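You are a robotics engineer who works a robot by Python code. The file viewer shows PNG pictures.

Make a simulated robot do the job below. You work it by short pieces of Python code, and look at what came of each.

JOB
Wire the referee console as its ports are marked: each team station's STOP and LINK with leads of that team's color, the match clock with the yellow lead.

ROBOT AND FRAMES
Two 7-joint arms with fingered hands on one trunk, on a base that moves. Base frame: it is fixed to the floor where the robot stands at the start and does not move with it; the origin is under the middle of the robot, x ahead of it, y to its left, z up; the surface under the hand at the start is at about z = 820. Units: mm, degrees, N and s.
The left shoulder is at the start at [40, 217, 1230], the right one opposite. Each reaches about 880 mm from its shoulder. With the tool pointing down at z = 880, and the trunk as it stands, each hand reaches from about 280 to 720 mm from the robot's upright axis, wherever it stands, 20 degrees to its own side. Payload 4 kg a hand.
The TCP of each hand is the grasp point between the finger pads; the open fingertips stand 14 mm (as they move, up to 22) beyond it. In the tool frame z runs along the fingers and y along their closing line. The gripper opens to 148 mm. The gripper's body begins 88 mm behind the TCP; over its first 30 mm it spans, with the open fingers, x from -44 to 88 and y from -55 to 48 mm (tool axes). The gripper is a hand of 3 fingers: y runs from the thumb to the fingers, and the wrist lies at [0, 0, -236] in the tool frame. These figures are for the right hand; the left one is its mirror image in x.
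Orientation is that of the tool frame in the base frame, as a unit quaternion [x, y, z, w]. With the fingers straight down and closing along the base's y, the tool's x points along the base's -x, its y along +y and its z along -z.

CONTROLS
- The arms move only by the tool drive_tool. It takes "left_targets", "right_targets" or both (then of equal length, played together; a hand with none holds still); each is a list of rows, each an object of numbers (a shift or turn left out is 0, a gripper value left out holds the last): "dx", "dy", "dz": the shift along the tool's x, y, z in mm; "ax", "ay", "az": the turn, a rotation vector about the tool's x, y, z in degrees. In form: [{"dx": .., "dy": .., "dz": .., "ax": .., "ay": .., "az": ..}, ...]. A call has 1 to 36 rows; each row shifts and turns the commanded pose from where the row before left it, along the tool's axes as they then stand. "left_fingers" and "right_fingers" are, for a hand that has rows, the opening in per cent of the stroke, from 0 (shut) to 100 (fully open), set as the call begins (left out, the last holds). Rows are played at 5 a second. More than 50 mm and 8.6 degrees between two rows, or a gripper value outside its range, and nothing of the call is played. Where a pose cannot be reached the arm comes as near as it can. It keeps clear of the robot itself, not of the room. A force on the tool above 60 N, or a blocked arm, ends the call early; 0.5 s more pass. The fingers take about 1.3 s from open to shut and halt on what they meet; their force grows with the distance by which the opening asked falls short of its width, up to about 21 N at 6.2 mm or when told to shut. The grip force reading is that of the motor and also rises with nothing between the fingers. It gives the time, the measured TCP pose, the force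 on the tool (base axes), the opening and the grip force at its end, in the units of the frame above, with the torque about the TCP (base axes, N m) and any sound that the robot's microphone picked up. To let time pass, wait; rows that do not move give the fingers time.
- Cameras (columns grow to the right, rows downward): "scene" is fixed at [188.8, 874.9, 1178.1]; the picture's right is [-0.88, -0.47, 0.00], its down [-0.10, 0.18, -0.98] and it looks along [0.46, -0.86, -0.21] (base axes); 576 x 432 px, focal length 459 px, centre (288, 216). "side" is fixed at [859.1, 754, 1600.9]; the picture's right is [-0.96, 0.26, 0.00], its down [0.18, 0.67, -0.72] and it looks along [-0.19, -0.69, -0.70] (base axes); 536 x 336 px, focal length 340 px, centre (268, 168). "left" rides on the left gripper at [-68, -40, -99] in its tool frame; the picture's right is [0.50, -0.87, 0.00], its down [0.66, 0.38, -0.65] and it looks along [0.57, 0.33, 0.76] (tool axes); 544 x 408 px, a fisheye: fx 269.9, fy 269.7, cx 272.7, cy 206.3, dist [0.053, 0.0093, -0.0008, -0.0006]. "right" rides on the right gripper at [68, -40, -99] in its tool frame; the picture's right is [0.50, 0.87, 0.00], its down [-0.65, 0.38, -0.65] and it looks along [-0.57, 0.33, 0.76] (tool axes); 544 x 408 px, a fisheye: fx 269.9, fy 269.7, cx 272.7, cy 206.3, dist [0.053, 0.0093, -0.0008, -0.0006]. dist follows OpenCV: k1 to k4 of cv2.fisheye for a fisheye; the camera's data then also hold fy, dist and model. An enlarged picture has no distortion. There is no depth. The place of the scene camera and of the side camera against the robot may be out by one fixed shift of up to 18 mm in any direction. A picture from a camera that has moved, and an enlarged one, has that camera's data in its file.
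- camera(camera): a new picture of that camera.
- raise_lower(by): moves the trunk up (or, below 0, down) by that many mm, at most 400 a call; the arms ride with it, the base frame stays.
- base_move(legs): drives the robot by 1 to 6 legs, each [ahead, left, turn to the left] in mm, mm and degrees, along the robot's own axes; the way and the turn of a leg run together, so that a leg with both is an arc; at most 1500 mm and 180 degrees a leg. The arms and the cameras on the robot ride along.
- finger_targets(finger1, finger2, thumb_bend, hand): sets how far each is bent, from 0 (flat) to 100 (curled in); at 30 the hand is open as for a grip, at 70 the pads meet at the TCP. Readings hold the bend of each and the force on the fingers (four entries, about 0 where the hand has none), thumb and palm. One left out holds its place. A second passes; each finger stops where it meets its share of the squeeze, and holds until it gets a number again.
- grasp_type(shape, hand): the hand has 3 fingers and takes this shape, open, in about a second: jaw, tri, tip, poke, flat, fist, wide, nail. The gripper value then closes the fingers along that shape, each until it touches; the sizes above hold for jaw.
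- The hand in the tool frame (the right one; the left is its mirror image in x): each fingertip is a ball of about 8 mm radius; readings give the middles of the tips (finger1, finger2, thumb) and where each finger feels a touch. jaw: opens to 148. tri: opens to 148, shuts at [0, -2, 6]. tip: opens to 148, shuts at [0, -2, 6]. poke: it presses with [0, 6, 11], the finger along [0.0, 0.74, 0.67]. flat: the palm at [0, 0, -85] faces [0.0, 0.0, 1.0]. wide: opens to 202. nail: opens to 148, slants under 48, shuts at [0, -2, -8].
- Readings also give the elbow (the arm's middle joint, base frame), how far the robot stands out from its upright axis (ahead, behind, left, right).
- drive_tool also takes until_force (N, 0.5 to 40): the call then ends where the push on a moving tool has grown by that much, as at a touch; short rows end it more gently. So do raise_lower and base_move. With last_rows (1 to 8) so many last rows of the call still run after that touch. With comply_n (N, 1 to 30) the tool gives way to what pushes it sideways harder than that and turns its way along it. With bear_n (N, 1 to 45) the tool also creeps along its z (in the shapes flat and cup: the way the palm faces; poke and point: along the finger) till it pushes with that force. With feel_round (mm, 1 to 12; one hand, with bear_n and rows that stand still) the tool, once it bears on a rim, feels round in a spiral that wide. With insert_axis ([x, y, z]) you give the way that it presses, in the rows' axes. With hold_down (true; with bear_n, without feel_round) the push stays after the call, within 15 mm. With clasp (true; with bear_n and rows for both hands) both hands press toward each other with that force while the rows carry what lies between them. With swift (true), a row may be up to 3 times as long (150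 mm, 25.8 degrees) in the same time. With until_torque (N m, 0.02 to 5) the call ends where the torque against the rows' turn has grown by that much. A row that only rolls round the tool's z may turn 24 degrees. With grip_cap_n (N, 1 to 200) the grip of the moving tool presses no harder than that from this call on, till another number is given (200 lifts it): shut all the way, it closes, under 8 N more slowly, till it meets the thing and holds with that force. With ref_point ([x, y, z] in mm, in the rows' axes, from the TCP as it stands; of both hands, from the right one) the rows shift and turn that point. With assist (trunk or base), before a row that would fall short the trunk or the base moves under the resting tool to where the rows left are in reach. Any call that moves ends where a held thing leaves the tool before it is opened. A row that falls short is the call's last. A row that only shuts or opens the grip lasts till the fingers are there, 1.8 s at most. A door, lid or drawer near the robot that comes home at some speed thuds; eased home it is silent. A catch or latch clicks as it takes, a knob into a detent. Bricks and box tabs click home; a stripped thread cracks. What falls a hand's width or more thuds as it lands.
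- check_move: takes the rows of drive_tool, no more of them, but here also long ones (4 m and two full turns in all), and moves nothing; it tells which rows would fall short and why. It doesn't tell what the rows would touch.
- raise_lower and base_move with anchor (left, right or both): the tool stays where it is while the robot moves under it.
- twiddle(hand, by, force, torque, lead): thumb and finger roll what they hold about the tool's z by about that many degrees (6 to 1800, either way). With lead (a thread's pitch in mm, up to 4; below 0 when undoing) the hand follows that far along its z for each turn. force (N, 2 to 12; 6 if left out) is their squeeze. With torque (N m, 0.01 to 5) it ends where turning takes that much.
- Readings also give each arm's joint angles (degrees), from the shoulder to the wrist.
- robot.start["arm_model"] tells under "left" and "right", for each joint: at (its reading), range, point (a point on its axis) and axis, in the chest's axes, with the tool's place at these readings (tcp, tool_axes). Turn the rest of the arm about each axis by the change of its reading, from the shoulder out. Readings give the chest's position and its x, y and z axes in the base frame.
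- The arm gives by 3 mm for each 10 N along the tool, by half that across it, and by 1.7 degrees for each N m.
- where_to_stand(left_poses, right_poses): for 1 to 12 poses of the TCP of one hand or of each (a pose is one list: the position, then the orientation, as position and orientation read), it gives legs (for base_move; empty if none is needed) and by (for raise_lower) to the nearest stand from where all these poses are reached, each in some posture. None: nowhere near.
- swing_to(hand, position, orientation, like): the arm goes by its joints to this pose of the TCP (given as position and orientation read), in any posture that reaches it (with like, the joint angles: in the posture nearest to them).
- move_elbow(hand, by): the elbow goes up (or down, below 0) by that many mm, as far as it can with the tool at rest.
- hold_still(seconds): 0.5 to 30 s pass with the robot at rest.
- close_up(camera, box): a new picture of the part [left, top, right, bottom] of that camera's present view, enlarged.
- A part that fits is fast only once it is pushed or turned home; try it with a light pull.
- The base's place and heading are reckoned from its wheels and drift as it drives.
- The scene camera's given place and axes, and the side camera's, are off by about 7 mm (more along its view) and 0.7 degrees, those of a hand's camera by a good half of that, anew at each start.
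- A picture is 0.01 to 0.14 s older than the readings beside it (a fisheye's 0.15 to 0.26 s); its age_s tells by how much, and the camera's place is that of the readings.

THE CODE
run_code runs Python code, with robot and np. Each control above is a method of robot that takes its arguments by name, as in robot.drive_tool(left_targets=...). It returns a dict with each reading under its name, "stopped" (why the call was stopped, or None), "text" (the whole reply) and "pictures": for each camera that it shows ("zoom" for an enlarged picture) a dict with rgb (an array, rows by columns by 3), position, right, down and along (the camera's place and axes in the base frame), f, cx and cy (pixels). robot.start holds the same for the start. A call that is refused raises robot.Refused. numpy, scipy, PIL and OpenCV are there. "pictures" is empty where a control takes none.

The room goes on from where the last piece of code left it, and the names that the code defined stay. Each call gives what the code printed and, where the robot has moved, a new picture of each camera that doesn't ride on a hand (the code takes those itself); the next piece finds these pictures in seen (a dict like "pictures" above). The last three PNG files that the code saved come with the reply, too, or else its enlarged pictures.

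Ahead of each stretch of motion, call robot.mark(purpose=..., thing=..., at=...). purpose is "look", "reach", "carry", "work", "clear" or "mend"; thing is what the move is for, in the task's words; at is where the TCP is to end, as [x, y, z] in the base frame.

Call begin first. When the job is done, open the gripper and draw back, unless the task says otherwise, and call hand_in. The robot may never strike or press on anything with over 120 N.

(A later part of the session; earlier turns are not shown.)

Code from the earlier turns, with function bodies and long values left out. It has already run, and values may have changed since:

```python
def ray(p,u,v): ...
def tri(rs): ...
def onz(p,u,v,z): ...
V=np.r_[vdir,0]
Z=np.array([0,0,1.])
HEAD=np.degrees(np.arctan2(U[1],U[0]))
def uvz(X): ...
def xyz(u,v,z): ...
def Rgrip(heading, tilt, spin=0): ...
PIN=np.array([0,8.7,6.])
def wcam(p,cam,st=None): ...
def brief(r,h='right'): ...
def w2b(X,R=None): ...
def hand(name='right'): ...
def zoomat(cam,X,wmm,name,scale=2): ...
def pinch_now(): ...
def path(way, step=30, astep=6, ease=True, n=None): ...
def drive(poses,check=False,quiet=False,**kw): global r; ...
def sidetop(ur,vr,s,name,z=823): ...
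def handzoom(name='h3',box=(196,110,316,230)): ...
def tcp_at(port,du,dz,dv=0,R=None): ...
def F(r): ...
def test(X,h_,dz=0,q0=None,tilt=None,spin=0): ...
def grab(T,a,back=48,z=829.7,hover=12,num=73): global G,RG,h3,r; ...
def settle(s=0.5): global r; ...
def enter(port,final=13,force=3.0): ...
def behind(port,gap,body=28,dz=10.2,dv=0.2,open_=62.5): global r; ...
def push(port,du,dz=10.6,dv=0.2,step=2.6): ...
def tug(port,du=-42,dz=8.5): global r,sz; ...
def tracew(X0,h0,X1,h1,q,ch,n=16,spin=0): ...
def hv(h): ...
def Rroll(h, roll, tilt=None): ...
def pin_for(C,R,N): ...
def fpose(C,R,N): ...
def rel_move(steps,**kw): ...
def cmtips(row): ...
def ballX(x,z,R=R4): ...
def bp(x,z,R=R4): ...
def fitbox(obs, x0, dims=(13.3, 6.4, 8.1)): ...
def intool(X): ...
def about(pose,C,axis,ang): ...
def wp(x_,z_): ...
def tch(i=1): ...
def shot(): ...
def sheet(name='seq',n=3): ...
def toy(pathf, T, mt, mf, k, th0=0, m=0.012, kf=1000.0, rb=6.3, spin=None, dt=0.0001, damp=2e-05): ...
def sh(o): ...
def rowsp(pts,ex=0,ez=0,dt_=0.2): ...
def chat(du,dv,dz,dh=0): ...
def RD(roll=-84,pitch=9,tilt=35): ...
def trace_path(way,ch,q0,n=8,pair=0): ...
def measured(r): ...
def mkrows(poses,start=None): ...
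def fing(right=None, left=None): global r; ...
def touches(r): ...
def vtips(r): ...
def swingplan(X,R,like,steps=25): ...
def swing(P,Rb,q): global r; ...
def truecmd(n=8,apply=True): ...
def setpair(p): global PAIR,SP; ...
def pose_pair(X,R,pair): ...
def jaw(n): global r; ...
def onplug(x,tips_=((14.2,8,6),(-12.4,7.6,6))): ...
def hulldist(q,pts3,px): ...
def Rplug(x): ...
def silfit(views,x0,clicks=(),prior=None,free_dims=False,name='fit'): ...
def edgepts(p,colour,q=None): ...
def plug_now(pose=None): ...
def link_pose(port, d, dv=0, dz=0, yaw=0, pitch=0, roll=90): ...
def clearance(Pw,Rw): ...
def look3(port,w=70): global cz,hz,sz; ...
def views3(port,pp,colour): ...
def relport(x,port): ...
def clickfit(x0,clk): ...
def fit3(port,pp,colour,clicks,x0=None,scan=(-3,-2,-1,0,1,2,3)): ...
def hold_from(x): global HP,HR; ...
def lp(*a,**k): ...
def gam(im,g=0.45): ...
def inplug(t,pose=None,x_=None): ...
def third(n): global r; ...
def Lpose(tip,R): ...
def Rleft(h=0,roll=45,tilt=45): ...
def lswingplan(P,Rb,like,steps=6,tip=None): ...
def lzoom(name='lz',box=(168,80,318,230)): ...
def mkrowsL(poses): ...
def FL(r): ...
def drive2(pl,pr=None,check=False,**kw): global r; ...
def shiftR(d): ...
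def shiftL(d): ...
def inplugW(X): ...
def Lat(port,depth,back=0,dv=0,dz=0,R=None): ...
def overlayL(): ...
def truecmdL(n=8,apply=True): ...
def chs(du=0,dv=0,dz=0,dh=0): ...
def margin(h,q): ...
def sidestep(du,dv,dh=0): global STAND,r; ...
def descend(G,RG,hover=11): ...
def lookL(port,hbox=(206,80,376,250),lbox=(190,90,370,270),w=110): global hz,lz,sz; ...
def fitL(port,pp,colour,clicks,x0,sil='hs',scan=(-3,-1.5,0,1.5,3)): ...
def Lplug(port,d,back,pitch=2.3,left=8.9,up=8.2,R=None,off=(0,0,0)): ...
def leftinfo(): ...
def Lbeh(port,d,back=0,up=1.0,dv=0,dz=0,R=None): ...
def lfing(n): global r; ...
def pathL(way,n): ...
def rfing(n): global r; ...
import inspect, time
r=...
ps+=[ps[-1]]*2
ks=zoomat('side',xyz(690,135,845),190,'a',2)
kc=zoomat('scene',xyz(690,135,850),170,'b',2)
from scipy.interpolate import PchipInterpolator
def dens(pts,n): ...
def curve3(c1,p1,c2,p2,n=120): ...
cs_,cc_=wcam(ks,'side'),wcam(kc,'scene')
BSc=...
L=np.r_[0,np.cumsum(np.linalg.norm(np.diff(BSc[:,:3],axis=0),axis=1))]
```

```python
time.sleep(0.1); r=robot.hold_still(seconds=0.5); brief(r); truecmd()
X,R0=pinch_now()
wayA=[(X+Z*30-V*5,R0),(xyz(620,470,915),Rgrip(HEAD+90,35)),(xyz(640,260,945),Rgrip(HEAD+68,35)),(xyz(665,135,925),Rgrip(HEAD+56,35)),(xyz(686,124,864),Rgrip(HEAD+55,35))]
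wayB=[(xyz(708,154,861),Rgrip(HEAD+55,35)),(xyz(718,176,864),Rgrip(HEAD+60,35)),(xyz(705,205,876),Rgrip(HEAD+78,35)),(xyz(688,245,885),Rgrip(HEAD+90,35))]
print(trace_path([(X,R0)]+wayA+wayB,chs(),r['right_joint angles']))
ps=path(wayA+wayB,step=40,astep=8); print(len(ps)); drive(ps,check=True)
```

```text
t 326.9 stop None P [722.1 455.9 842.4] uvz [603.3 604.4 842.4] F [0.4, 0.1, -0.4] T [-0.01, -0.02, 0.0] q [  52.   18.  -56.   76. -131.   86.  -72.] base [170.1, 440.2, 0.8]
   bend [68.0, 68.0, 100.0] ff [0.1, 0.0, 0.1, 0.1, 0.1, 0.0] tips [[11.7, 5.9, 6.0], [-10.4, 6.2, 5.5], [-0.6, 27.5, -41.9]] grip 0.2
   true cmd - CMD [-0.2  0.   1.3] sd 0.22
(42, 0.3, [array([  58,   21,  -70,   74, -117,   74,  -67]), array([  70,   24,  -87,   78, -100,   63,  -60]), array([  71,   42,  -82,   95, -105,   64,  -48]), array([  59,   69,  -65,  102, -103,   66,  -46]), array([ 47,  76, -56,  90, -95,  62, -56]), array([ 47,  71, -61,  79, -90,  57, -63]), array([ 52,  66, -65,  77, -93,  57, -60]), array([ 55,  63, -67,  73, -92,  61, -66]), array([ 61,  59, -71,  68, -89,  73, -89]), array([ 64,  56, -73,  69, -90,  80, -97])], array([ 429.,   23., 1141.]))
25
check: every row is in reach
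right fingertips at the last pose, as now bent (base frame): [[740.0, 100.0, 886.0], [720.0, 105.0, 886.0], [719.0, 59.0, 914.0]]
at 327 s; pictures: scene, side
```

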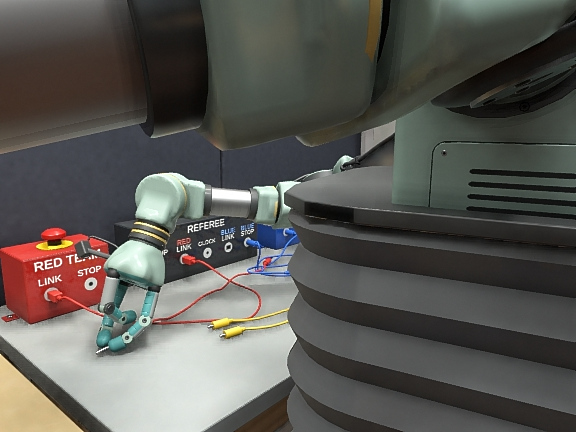

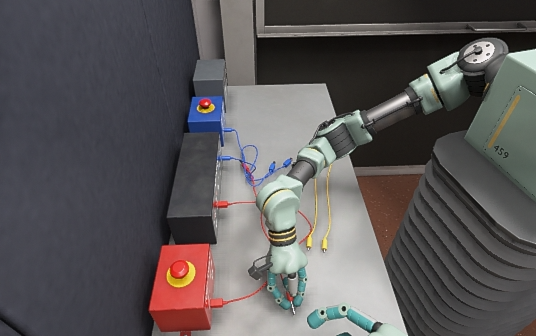

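```python
robot.mark(purpose='mend',thing='blue STOP cord curled round the red STOP cord',at=list(map(float,w2b(xyz(688,240,885)))))
ps=path(wayA,step=38,astep=7); print(len(ps)); drive(ps); touches(r); F(r); time.sleep(0.3)
hand('c'); ks=zoomat('side',xyz(690,135,855),200,'a',2); kc=zoomat('scene',xyz(690,135,860),190,'b',2)
```

```text
19
t 332.2 stop None P [704.8 -14.6 874.1] uvz [690.6 141.8 874.1] F [-0.8, 0.4, 0.2] T [-0.02, 0.01, 0.0] q [  26.   63.  -25.   81. -111.   73.  -65.] base [170.1, 440.2, 0.8]
   bend [68.0, 68.0, 100.0] ff [0.0, 0.1, 0.0, 0.0, 0.0, 0.0] tips [[11.7, 5.9, 6.0], [-10.4, 6.2, 5.5], [-0.1, 27.7, -38.9]] grip 0.1
   > right joints allow a turn about the tool's z of: [260.0, -110.0]
   pinch uvz [687.3 123.8 864.7] meas-cmd [ 1.2 -0.5  0.7] rot [-0.  -0.2 -0.1]
   force u,v,z [-0.9  0.2  0.2]
at 332 s; pictures: scene, side, c.png, a.png, b.png
```

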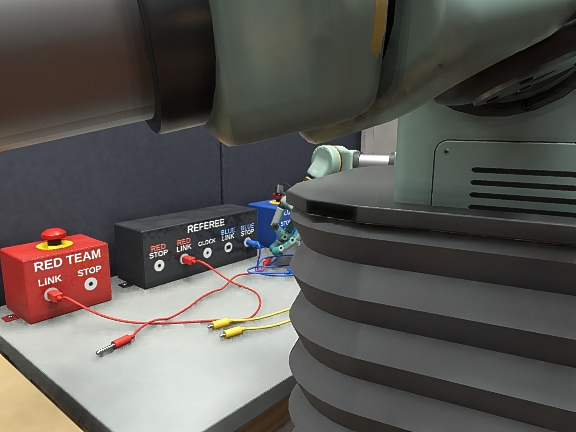

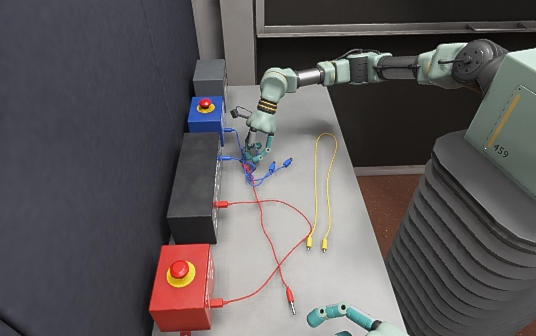

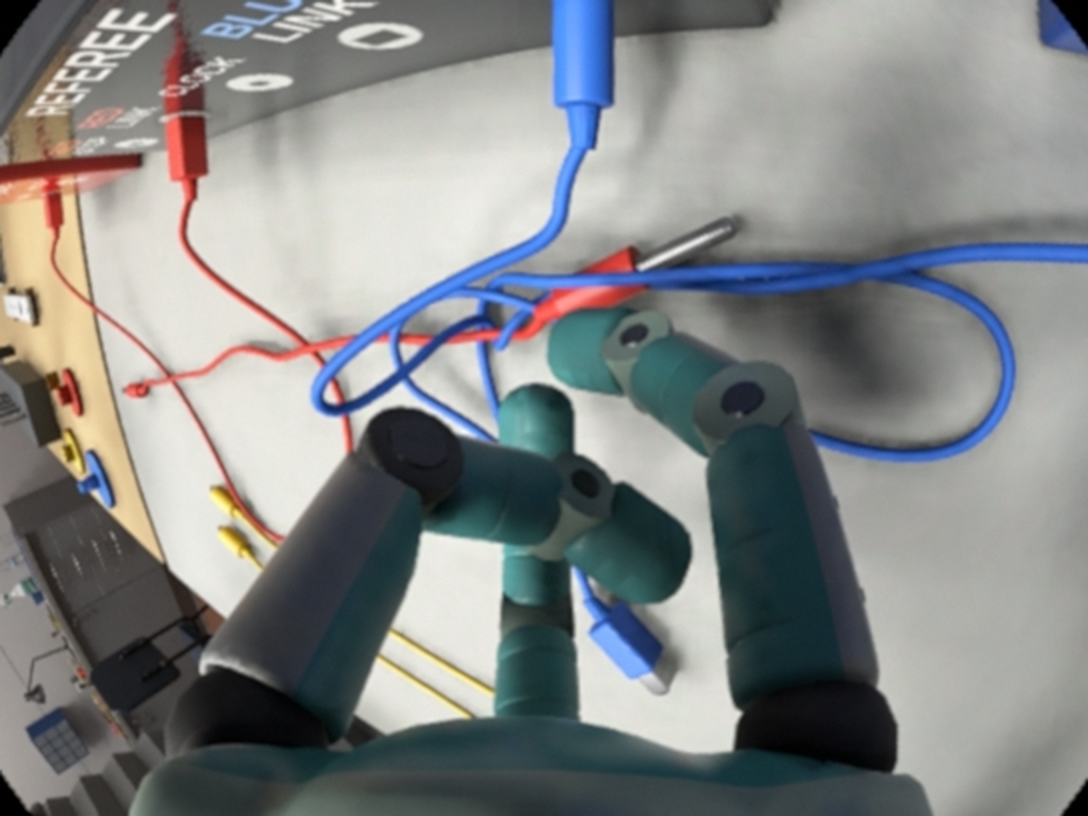

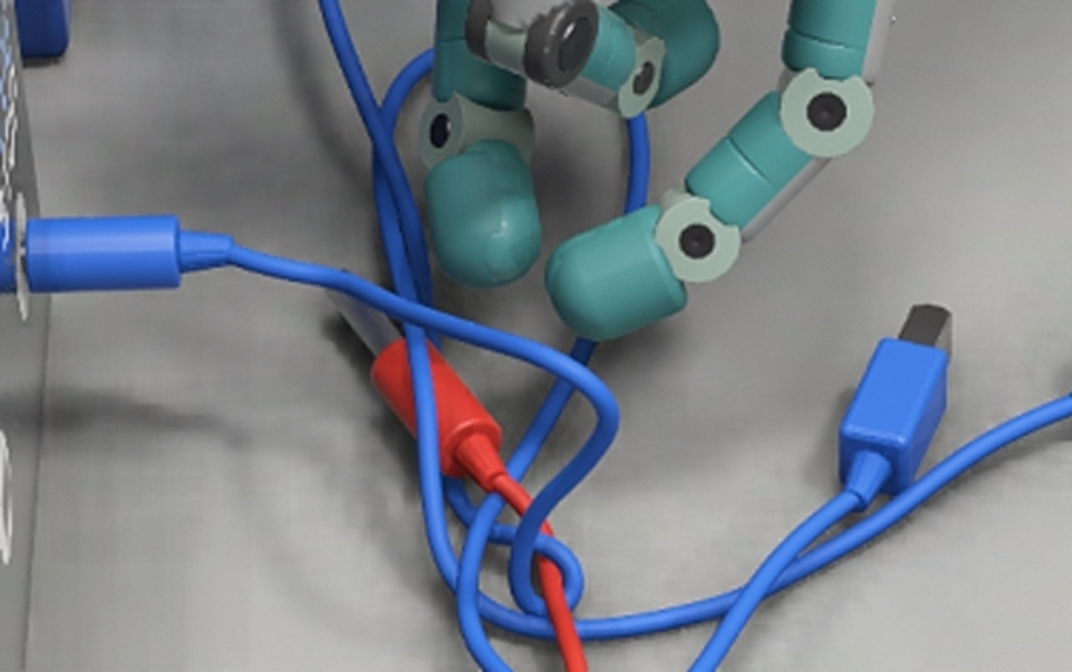

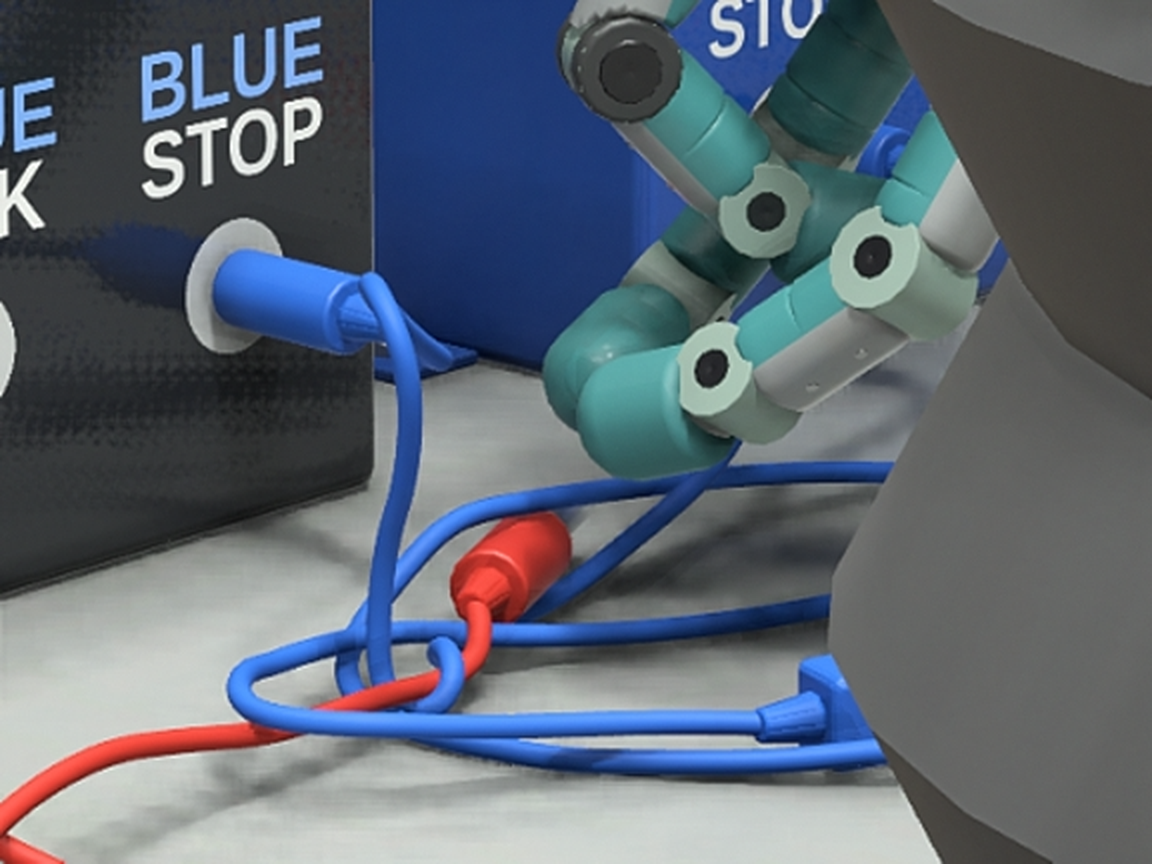

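```python
ps=path([(xyz(702,148,859),Rgrip(HEAD+56,35)),(xyz(715,176,860),Rgrip(HEAD+62,35))],step=9,astep=5); print(len(ps))
drive(ps); touches(r); F(r); time.sleep(0.3)
hand('c'); ks=zoomat('side',xyz(690,155,855),200,'a',2); kc=zoomat('scene',xyz(690,155,860),190,'b',2)
```

```text
9
t 334.7 stop None P [741.5  29.4 871.6] uvz [716.6 192.8 871.6] F [-0.9, 0.5, 0.0] T [0.0, 0.03, -0.01] q [  37.   56.  -33.   74. -114.   79.  -72.] base [170.1, 440.2, 0.8]
   bend [67.0, 68.0, 100.0] ff [0.0, 0.0, 0.0, 0.0, 0.0, 0.0] tips [[10.5, 7.0, 6.6], [-10.4, 6.2, 5.5], [-0.4, 26.5, -41.0]] grip 0.0
   > right joints allow a turn about the tool's z of: [270.0, -100.0]
   pinch uvz [714.  175.1 860.3] meas-cmd [-1.2 -0.7  0.3] rot [ 0.1  0.  -0.3]
   force u,v,z [-1.   0.3  0. ]
at 335 s; pictures: scene, side, c.png, a.png, b.png
```

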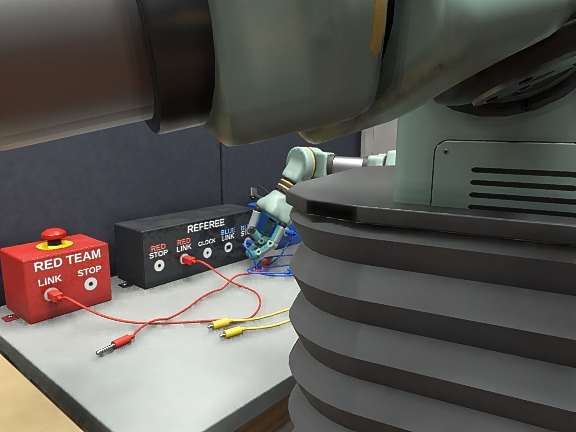

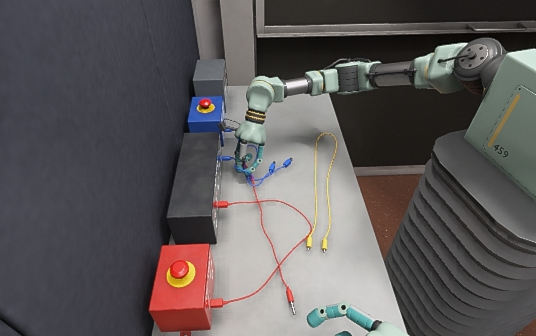

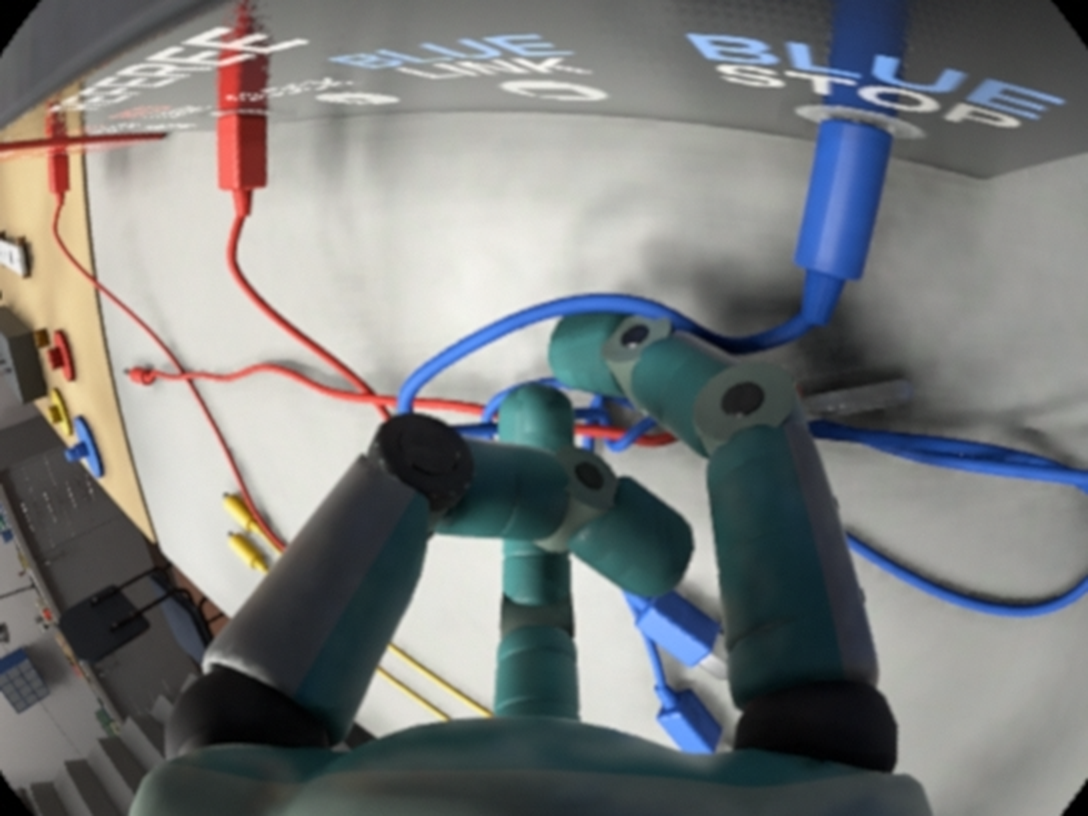

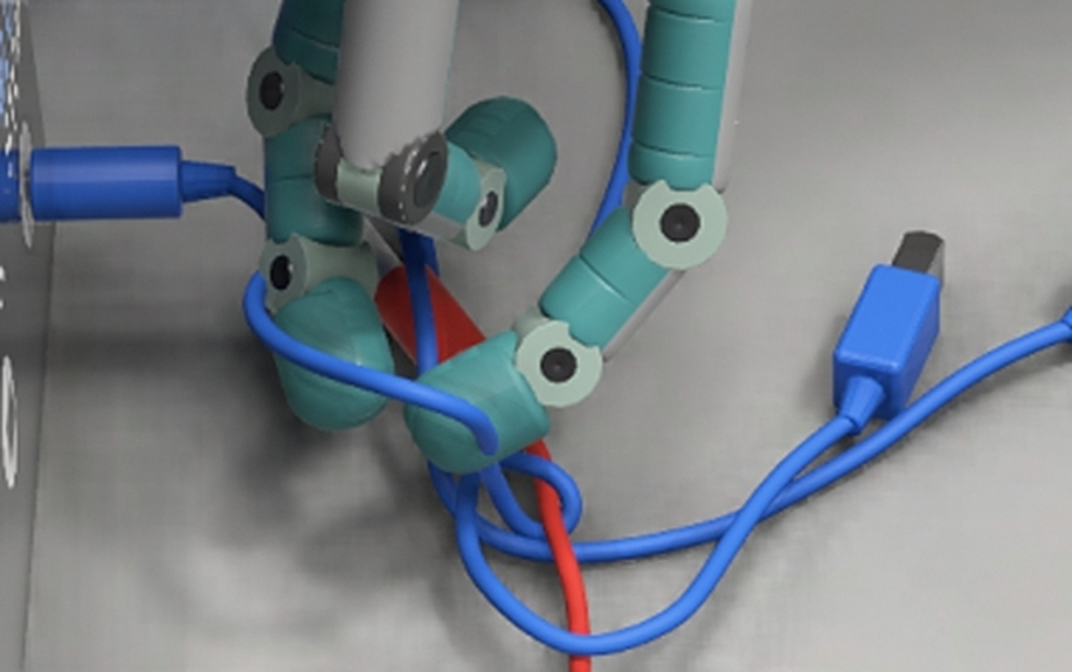

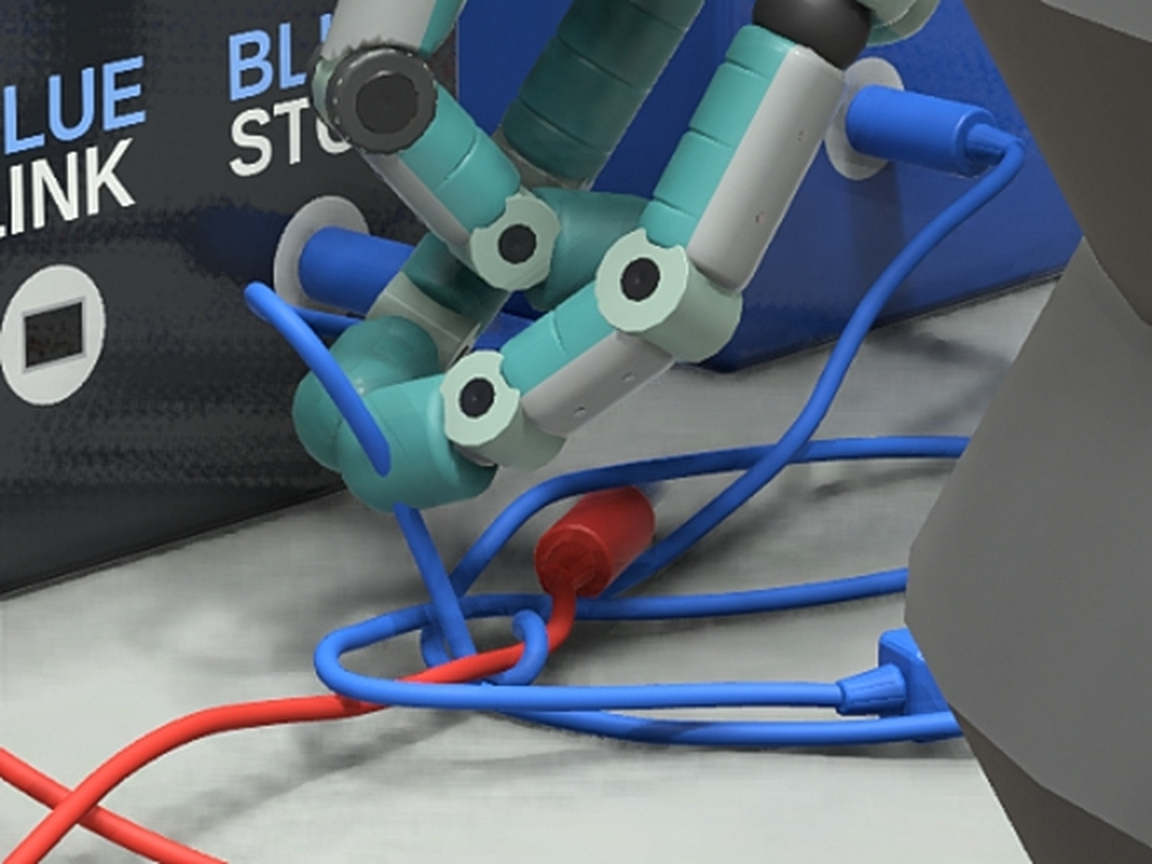

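```python
cs_,cc_=wcam(ks,'side'),wcam(kc,'scene')
Bc=curve3(cs_,[(258,280),(251,305),(270,340),(330,370),(400,392),(465,408),(487,435),(487,460),(500,495),(530,527)],
 cc_,[(350,326),(300,316),(258,293),(300,335),(345,400),(378,455),(400,510),(430,580),(460,650),(480,680)])
X,Rw=pinch_now(); hh=hv(62) if True else None
Xu=uvz(X); f=np.array([np.cos(np.radians(62)),np.sin(np.radians(62)),0]); l=np.array([-f[1],f[0],0])
for p in Bc[::8]: print(p, 'fwd %.0f left %.0f up %.0f'%((p[:3]-Xu)@f,(p[:3]-Xu)@l,p[2]-Xu[2]))
```

```text
[741.6 154.8 869.2   2.5] fwd -6 left -33 up 9
[741.8 161.3 870.1   0.1] fwd -0 left -31 up 10
[739.  172.3 874.8   0.1] fwd 8 left -23 up 15
[734.9 182.8 880.5   0. ] fwd 15 left -14 up 21
[729.9 188.5 882.9   0.3] fwd 18 left -7 up 23
[724.9 193.2 884.8   0.3] fwd 20 left -1 up 25
[720.1 197.7 886.6   0.2] fwd 22 left 6 up 27
[715.4 199.3 885.9   0. ] fwd 21 left 11 up 26
[710.8 199.  883.4   0.4] fwd 18 left 15 up 23
[705.7 203.4 885.5   1.2] fwd 20 left 21 up 26
[701.5 205.2 884.8   1.2] fwd 19 left 26 up 25
[698.8 203.7 879.8   0.1] fwd 17 left 27 up 20
[698.7 199.3 873.8   0.2] fwd 13 left 25 up 14
[698.9 194.7 867.5   0.2] fwd 9 left 23 up 8
[699.1 190.8 861.1   0. ] fwd 6 left 21 up 1
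[699.3 187.8 854.6   0.2] fwd 3 left 19 up -5
[698.9 185.1 848.3   0.2] fwd 0 left 19 up -12
[698.  182.6 842.2   0. ] fwd -2 left 18 up -18
[696.6 180.7 836.3   0.1] fwd -5 left 18 up -24
[693.  181.2 831.4   0.1] fwd -6 left 22 up -29
[692.8 176.6 825.3   1.3] fwd -10 left 20 up -35
at 335 s; pictures: none, as the robot has not moved
```

```python
R62=Rgrip(HEAD+64,35)
ps=path([(xyz(708,164,874),R62),(xyz(705,160,896),R62)],step=10); drive(ps,quiet=True)
r=robot.finger_targets(thumb_bend=48,hand='right'); print(r['right_bend'],r['right_fingertips']); time.sleep(0.3)
hand('c'); ks=zoomat('side',xyz(700,175,870),200,'a',2); kc=zoomat('scene',xyz(700,175,875),190,'b',2)
```

```text
pinch uvz [705.  159.7 895.7] meas-cmd [-0.  -0.3 -0.3] rot [ 0.   0.2 -0.1]
[68.0, 68.0, 62.0] [[10.3, 5.9, 6.4], [-10.4, 6.2, 5.5], [-0.2, -10.3, -4.8]]
at 338 s; pictures: scene, side, c.png, a.png, b.png
```

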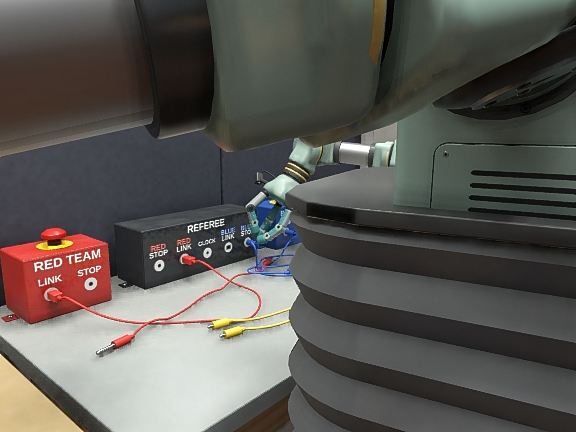

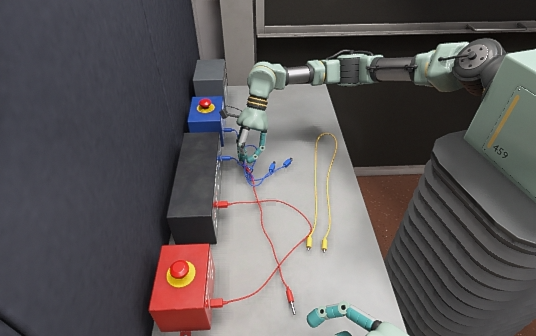

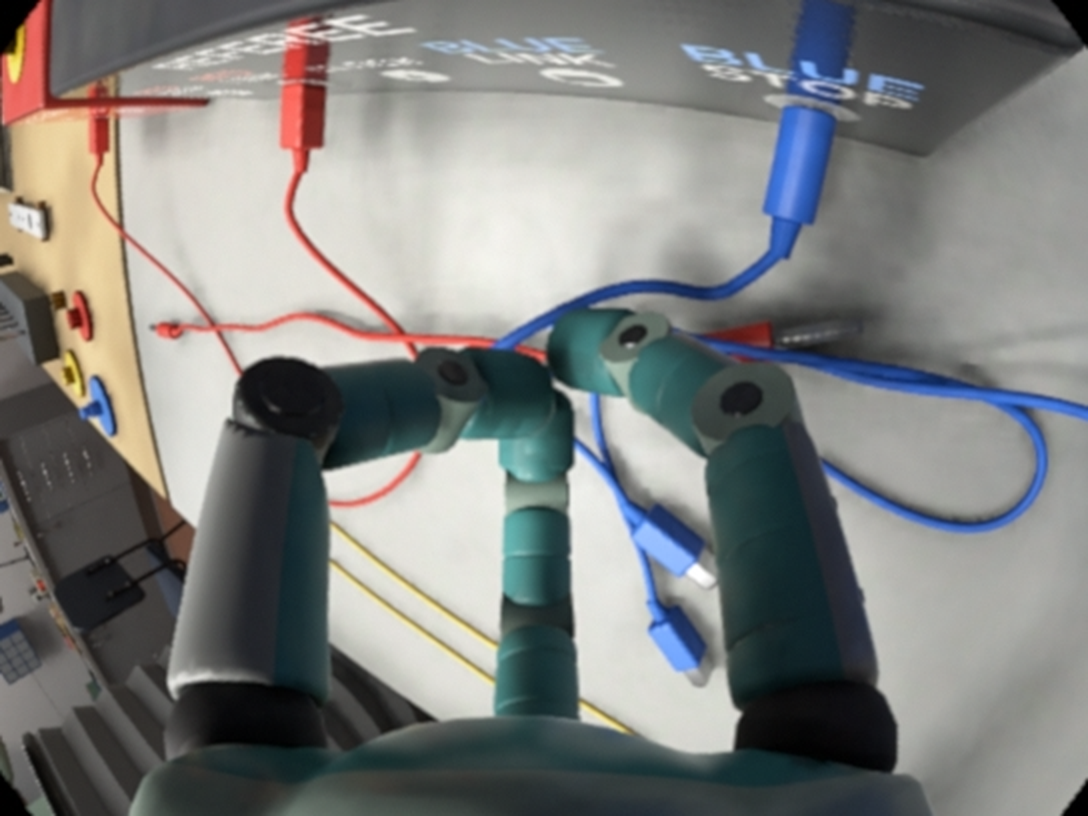

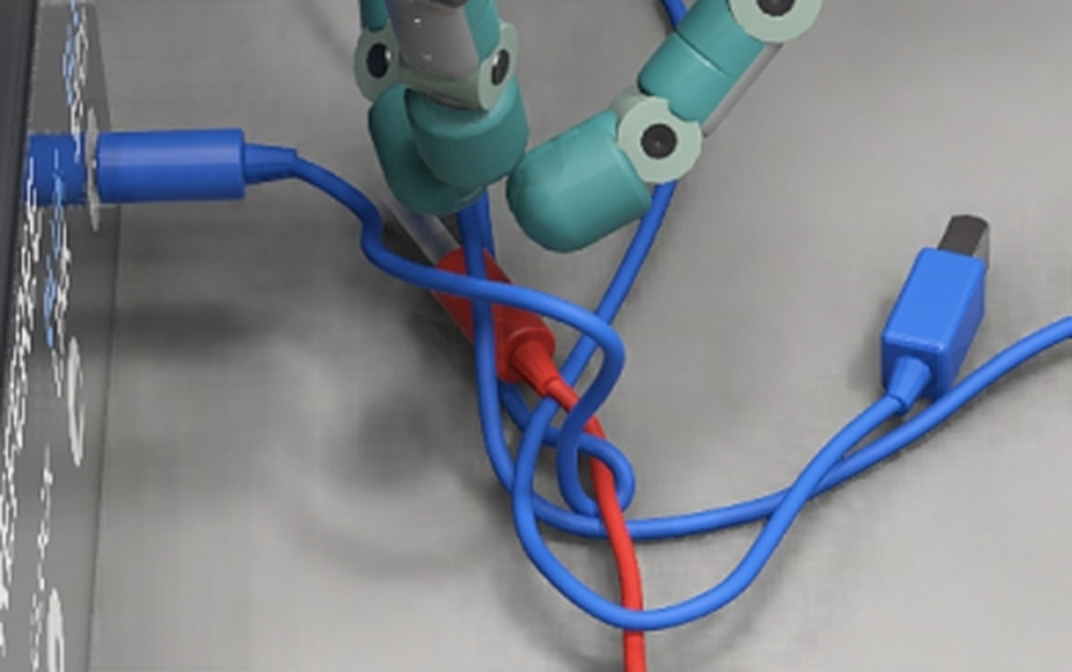

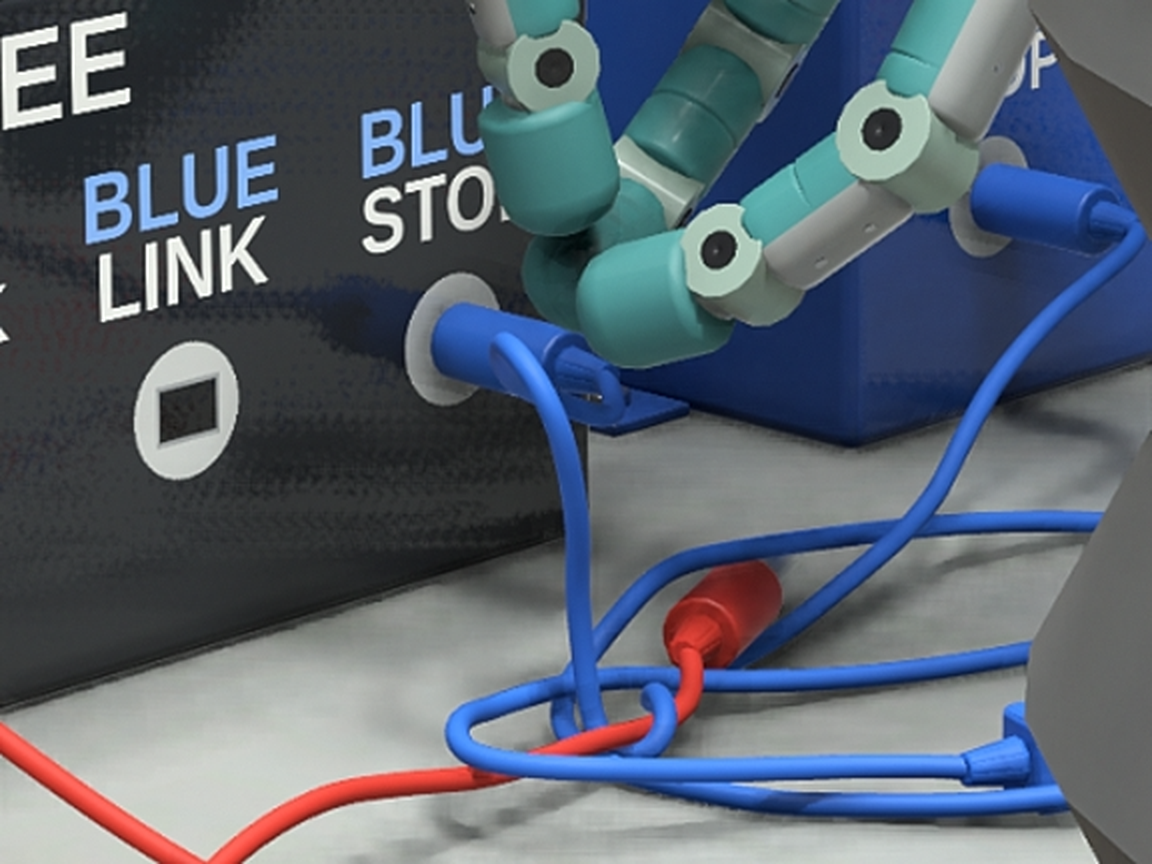

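```python
cs_,cc_=wcam(ks,'side'),wcam(kc,'scene')
Bc=curve3(cs_,[(300,165),(350,197),(372,235),(390,263),(440,283),(520,297),(585,320),(612,350),(600,395),(572,440),(568,480),(590,512)],
 cc_,[(600,380),(615,402),(590,412),(545,400),(515,378),(498,352),(510,342),(545,395),(570,480),(580,600),(590,700),(610,748)])
X,Rw=pinch_now(); Xu=uvz(X); f=np.array([np.cos(np.radians(64)),np.sin(np.radians(64)),0]); l=np.array([-f[1],f[0],0])
for p in Bc[::8]: print(p, 'fwd %.0f left %.0f up %.0f'%((p[:3]-Xu)@f,(p[:3]-Xu)@l,p[2]-Xu[2]))
hand('c'); kc2=zoomat('scene',xyz(700,175,885),190,'b',2)
```

```text
[745.  121.3 864.3   1.8] fwd -17 left -53 up -32
[738.  129.  866.8   0.6] fwd -13 left -43 up -29
[733.7 134.  864.2   0.2] fwd -11 left -37 up -32
[729.7 147.3 867.8   0.2] fwd -1 left -28 up -28
[725.1 160.7 874.5   0. ] fwd 9 left -18 up -22
[717.5 174.9 884.2   0.2] fwd 19 left -5 up -12
[710.4 181.9 889.    0. ] fwd 22 left 5 up -7
[703.4 186.8 892.1   0.3] fwd 23 left 13 up -4
[696.7 191.9 894.    0.1] fwd 25 left 21 up -2
[690.5 195.1 893.1   0. ] fwd 25 left 28 up -3
[686.  195.9 887.9   0. ] fwd 24 left 33 up -8
[685.9 192.9 880.9   0.1] fwd 21 left 32 up -15
[687.  189.9 873.3   0.3] fwd 19 left 29 up -23
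[688.5 187.2 865.7   0.1] fwd 17 left 27 up -30
[691.2 183.9 857.5   0.1] fwd 15 left 23 up -39
[693.9 180.6 849.1   0.2] fwd 14 left 19 up -47
[695.  178.9 841.4   0.4] fwd 13 left 17 up -55
[695.6 177.1 834.    0.2] fwd 11 left 16 up -62
[693.8 177.  827.5   0.2] fwd 10 left 17 up -68
at 338 s; pictures: c.png, b.png
```

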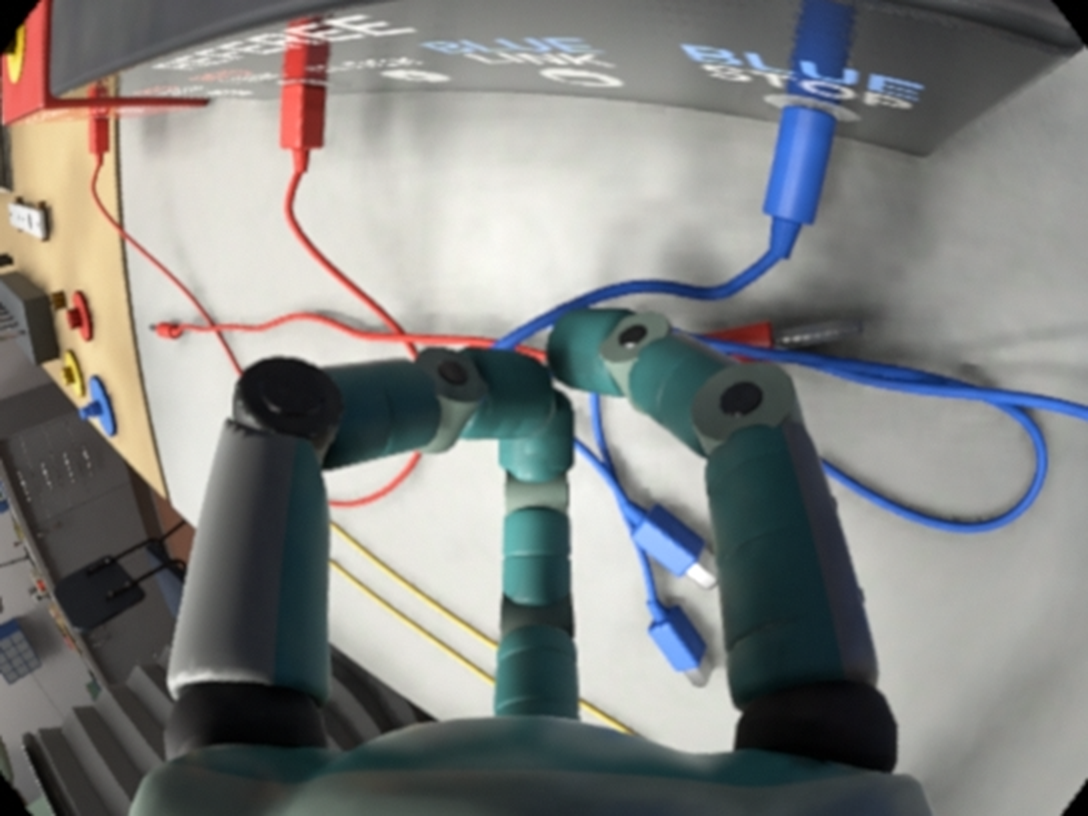

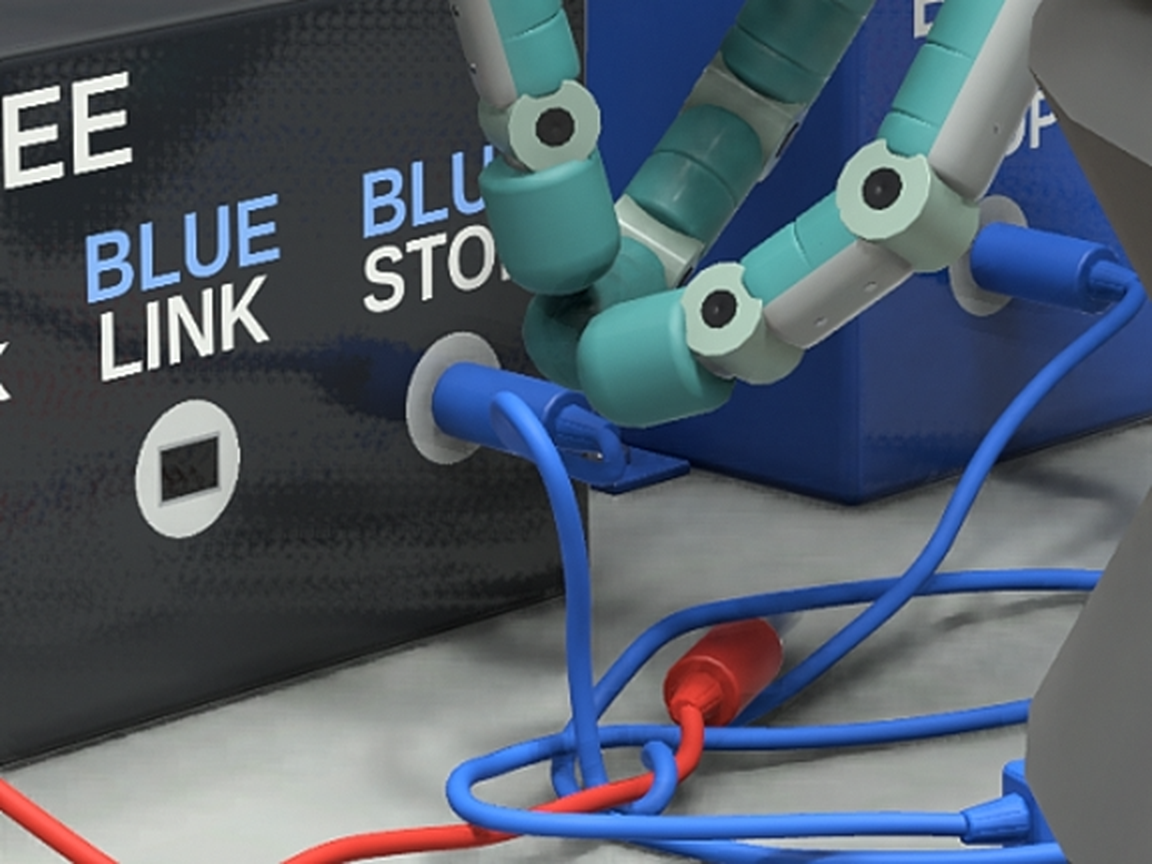

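```python
C=xyz(701,188.5,892.5); RC=Rgrip(HEAD+56,35)
def atTCP(P,R): return (P+R@PIN,R)
X,R0=pinch_now()
ps=path([(X+Z*6+hv(150)*5,R0),atTCP(C-RC[:,2]*20,RC),atTCP(C+RC[:,2]*9,RC)],step=7,astep=4); ps+=[ps[-1]]; print(len(ps))
drive(ps,right_fingers=30); touches(r); F(r); time.sleep(0.3)
hand('c'); ks=zoomat('side',xyz(700,185,880),200,'a',2); kc=zoomat('scene',xyz(700,185,885),190,'b',2)
```

```text
11
t 340.5 stop None P [732.3  46.9 884.5] uvz [703.8 207.8 884.5] F [-0.2, 0.7, 0.3] T [0.04, -0.03, 0.03] q [  33.   58.  -30.   85. -119.   76.  -56.] base [170.1, 440.2, 0.8]
   bend [58.0, 58.0, 58.0] ff [0.0, 0.1, 0.0, 0.0, 0.0, 0.0] tips [[25.9, 14.4, 5.8], [-25.6, 15.5, 6.1], [0.5, -30.9, 6.0]] grip 0.1
   > right joints allow a turn about the tool's z of: [250.0, -120.0]
   pinch uvz [700.8 189.5 875. ] meas-cmd [-1.1  0.  -0.2] rot [ 0.1 -0.2 -0. ]
   force u,v,z [-0.3  0.6  0.3]
at 341 s; pictures: scene, side, c.png, a.png, b.png
```

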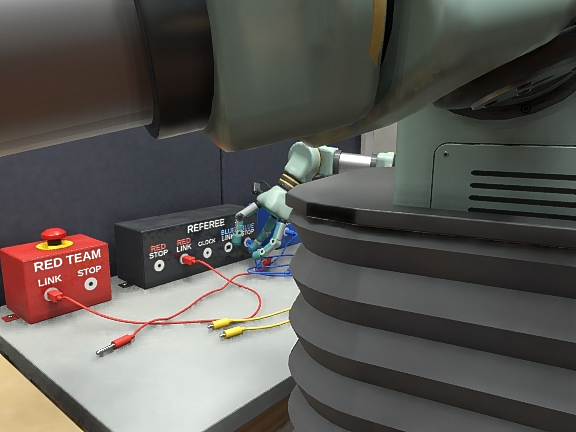

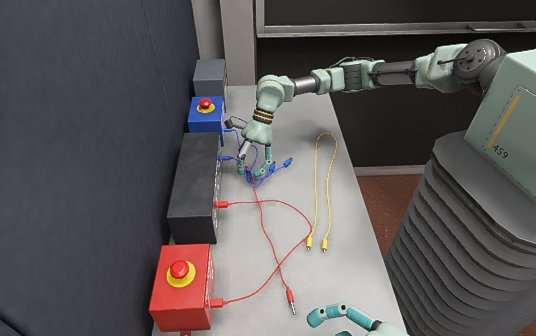

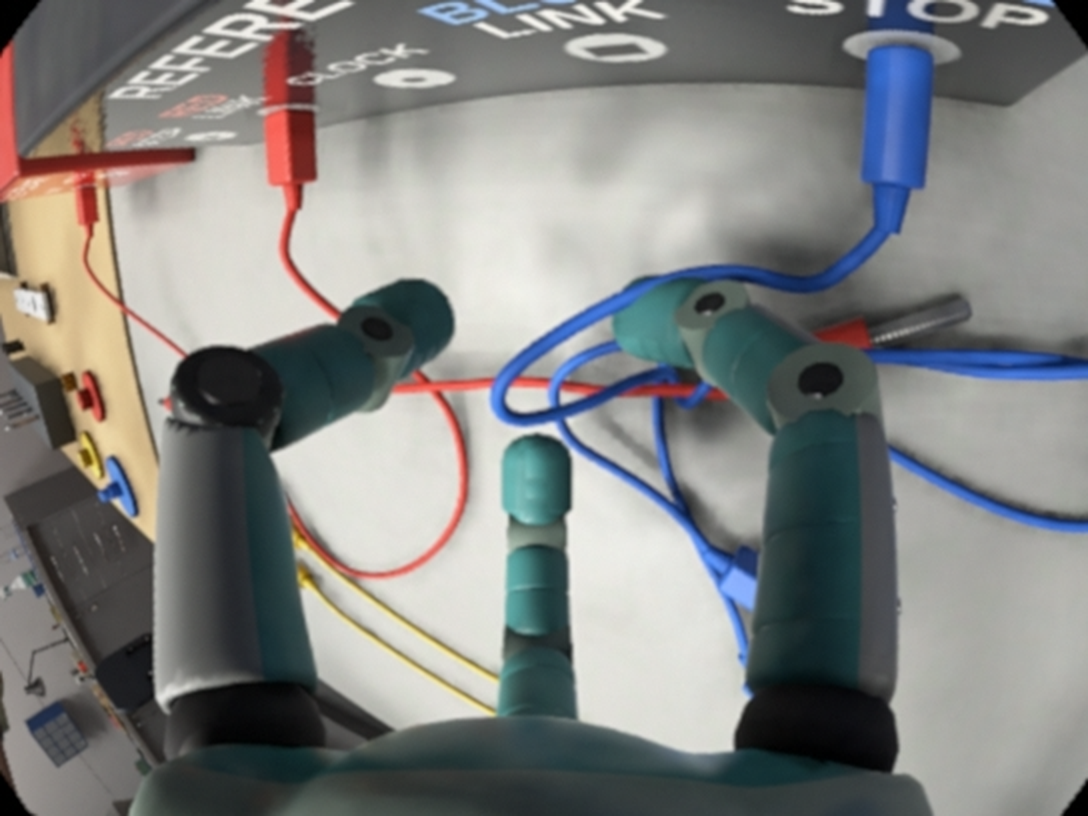

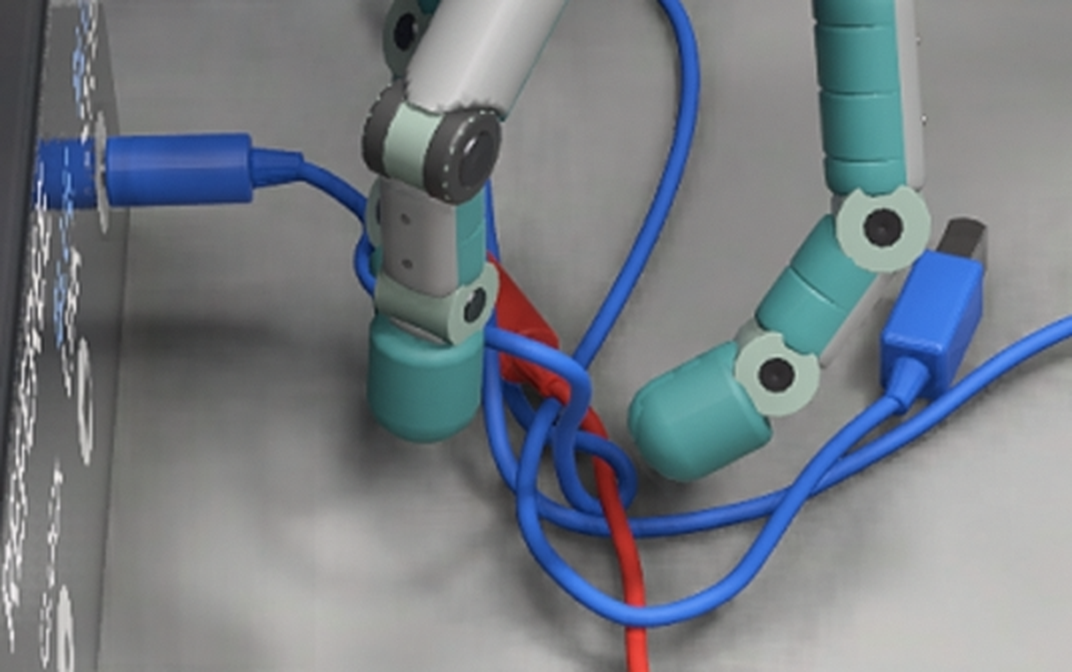

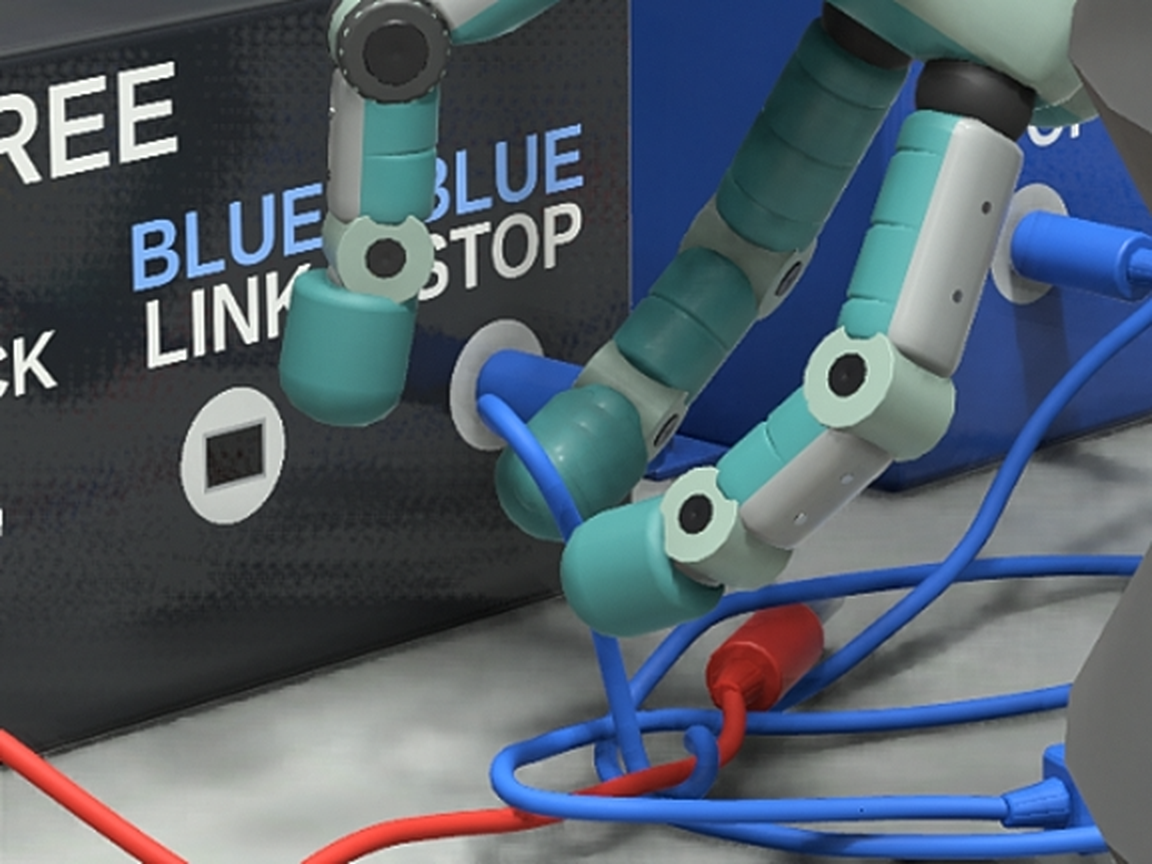

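```python
r=robot.finger_targets(finger1=69.5,thumb_bend=69.5,hand='right'); brief(r); touches(r); time.sleep(0.3)
hand('c'); ks=zoomat('side',xyz(700,185,880),200,'a',2); kc=zoomat('scene',xyz(700,185,885),190,'b',2)
```

```text
t 341.8 stop None P [732.3  46.9 884.6] uvz [703.8 207.8 884.6] F [-0.4, 0.1, 0.0] T [0.0, -0.01, -0.01] q [  33.   58.  -30.   85. -119.   76.  -56.] base [170.1, 440.2, 0.8]
   bend [69.0, 58.0, 69.0] ff [0.0, 0.0, 0.0, 0.0, 0.0, 0.1] tips [[9.7, 5.8, 5.7], [-25.6, 15.5, 6.1], [-0.1, -11.0, 5.7]] grip 0.0
at 342 s; pictures: scene, side, c.png, a.png, b.png
```

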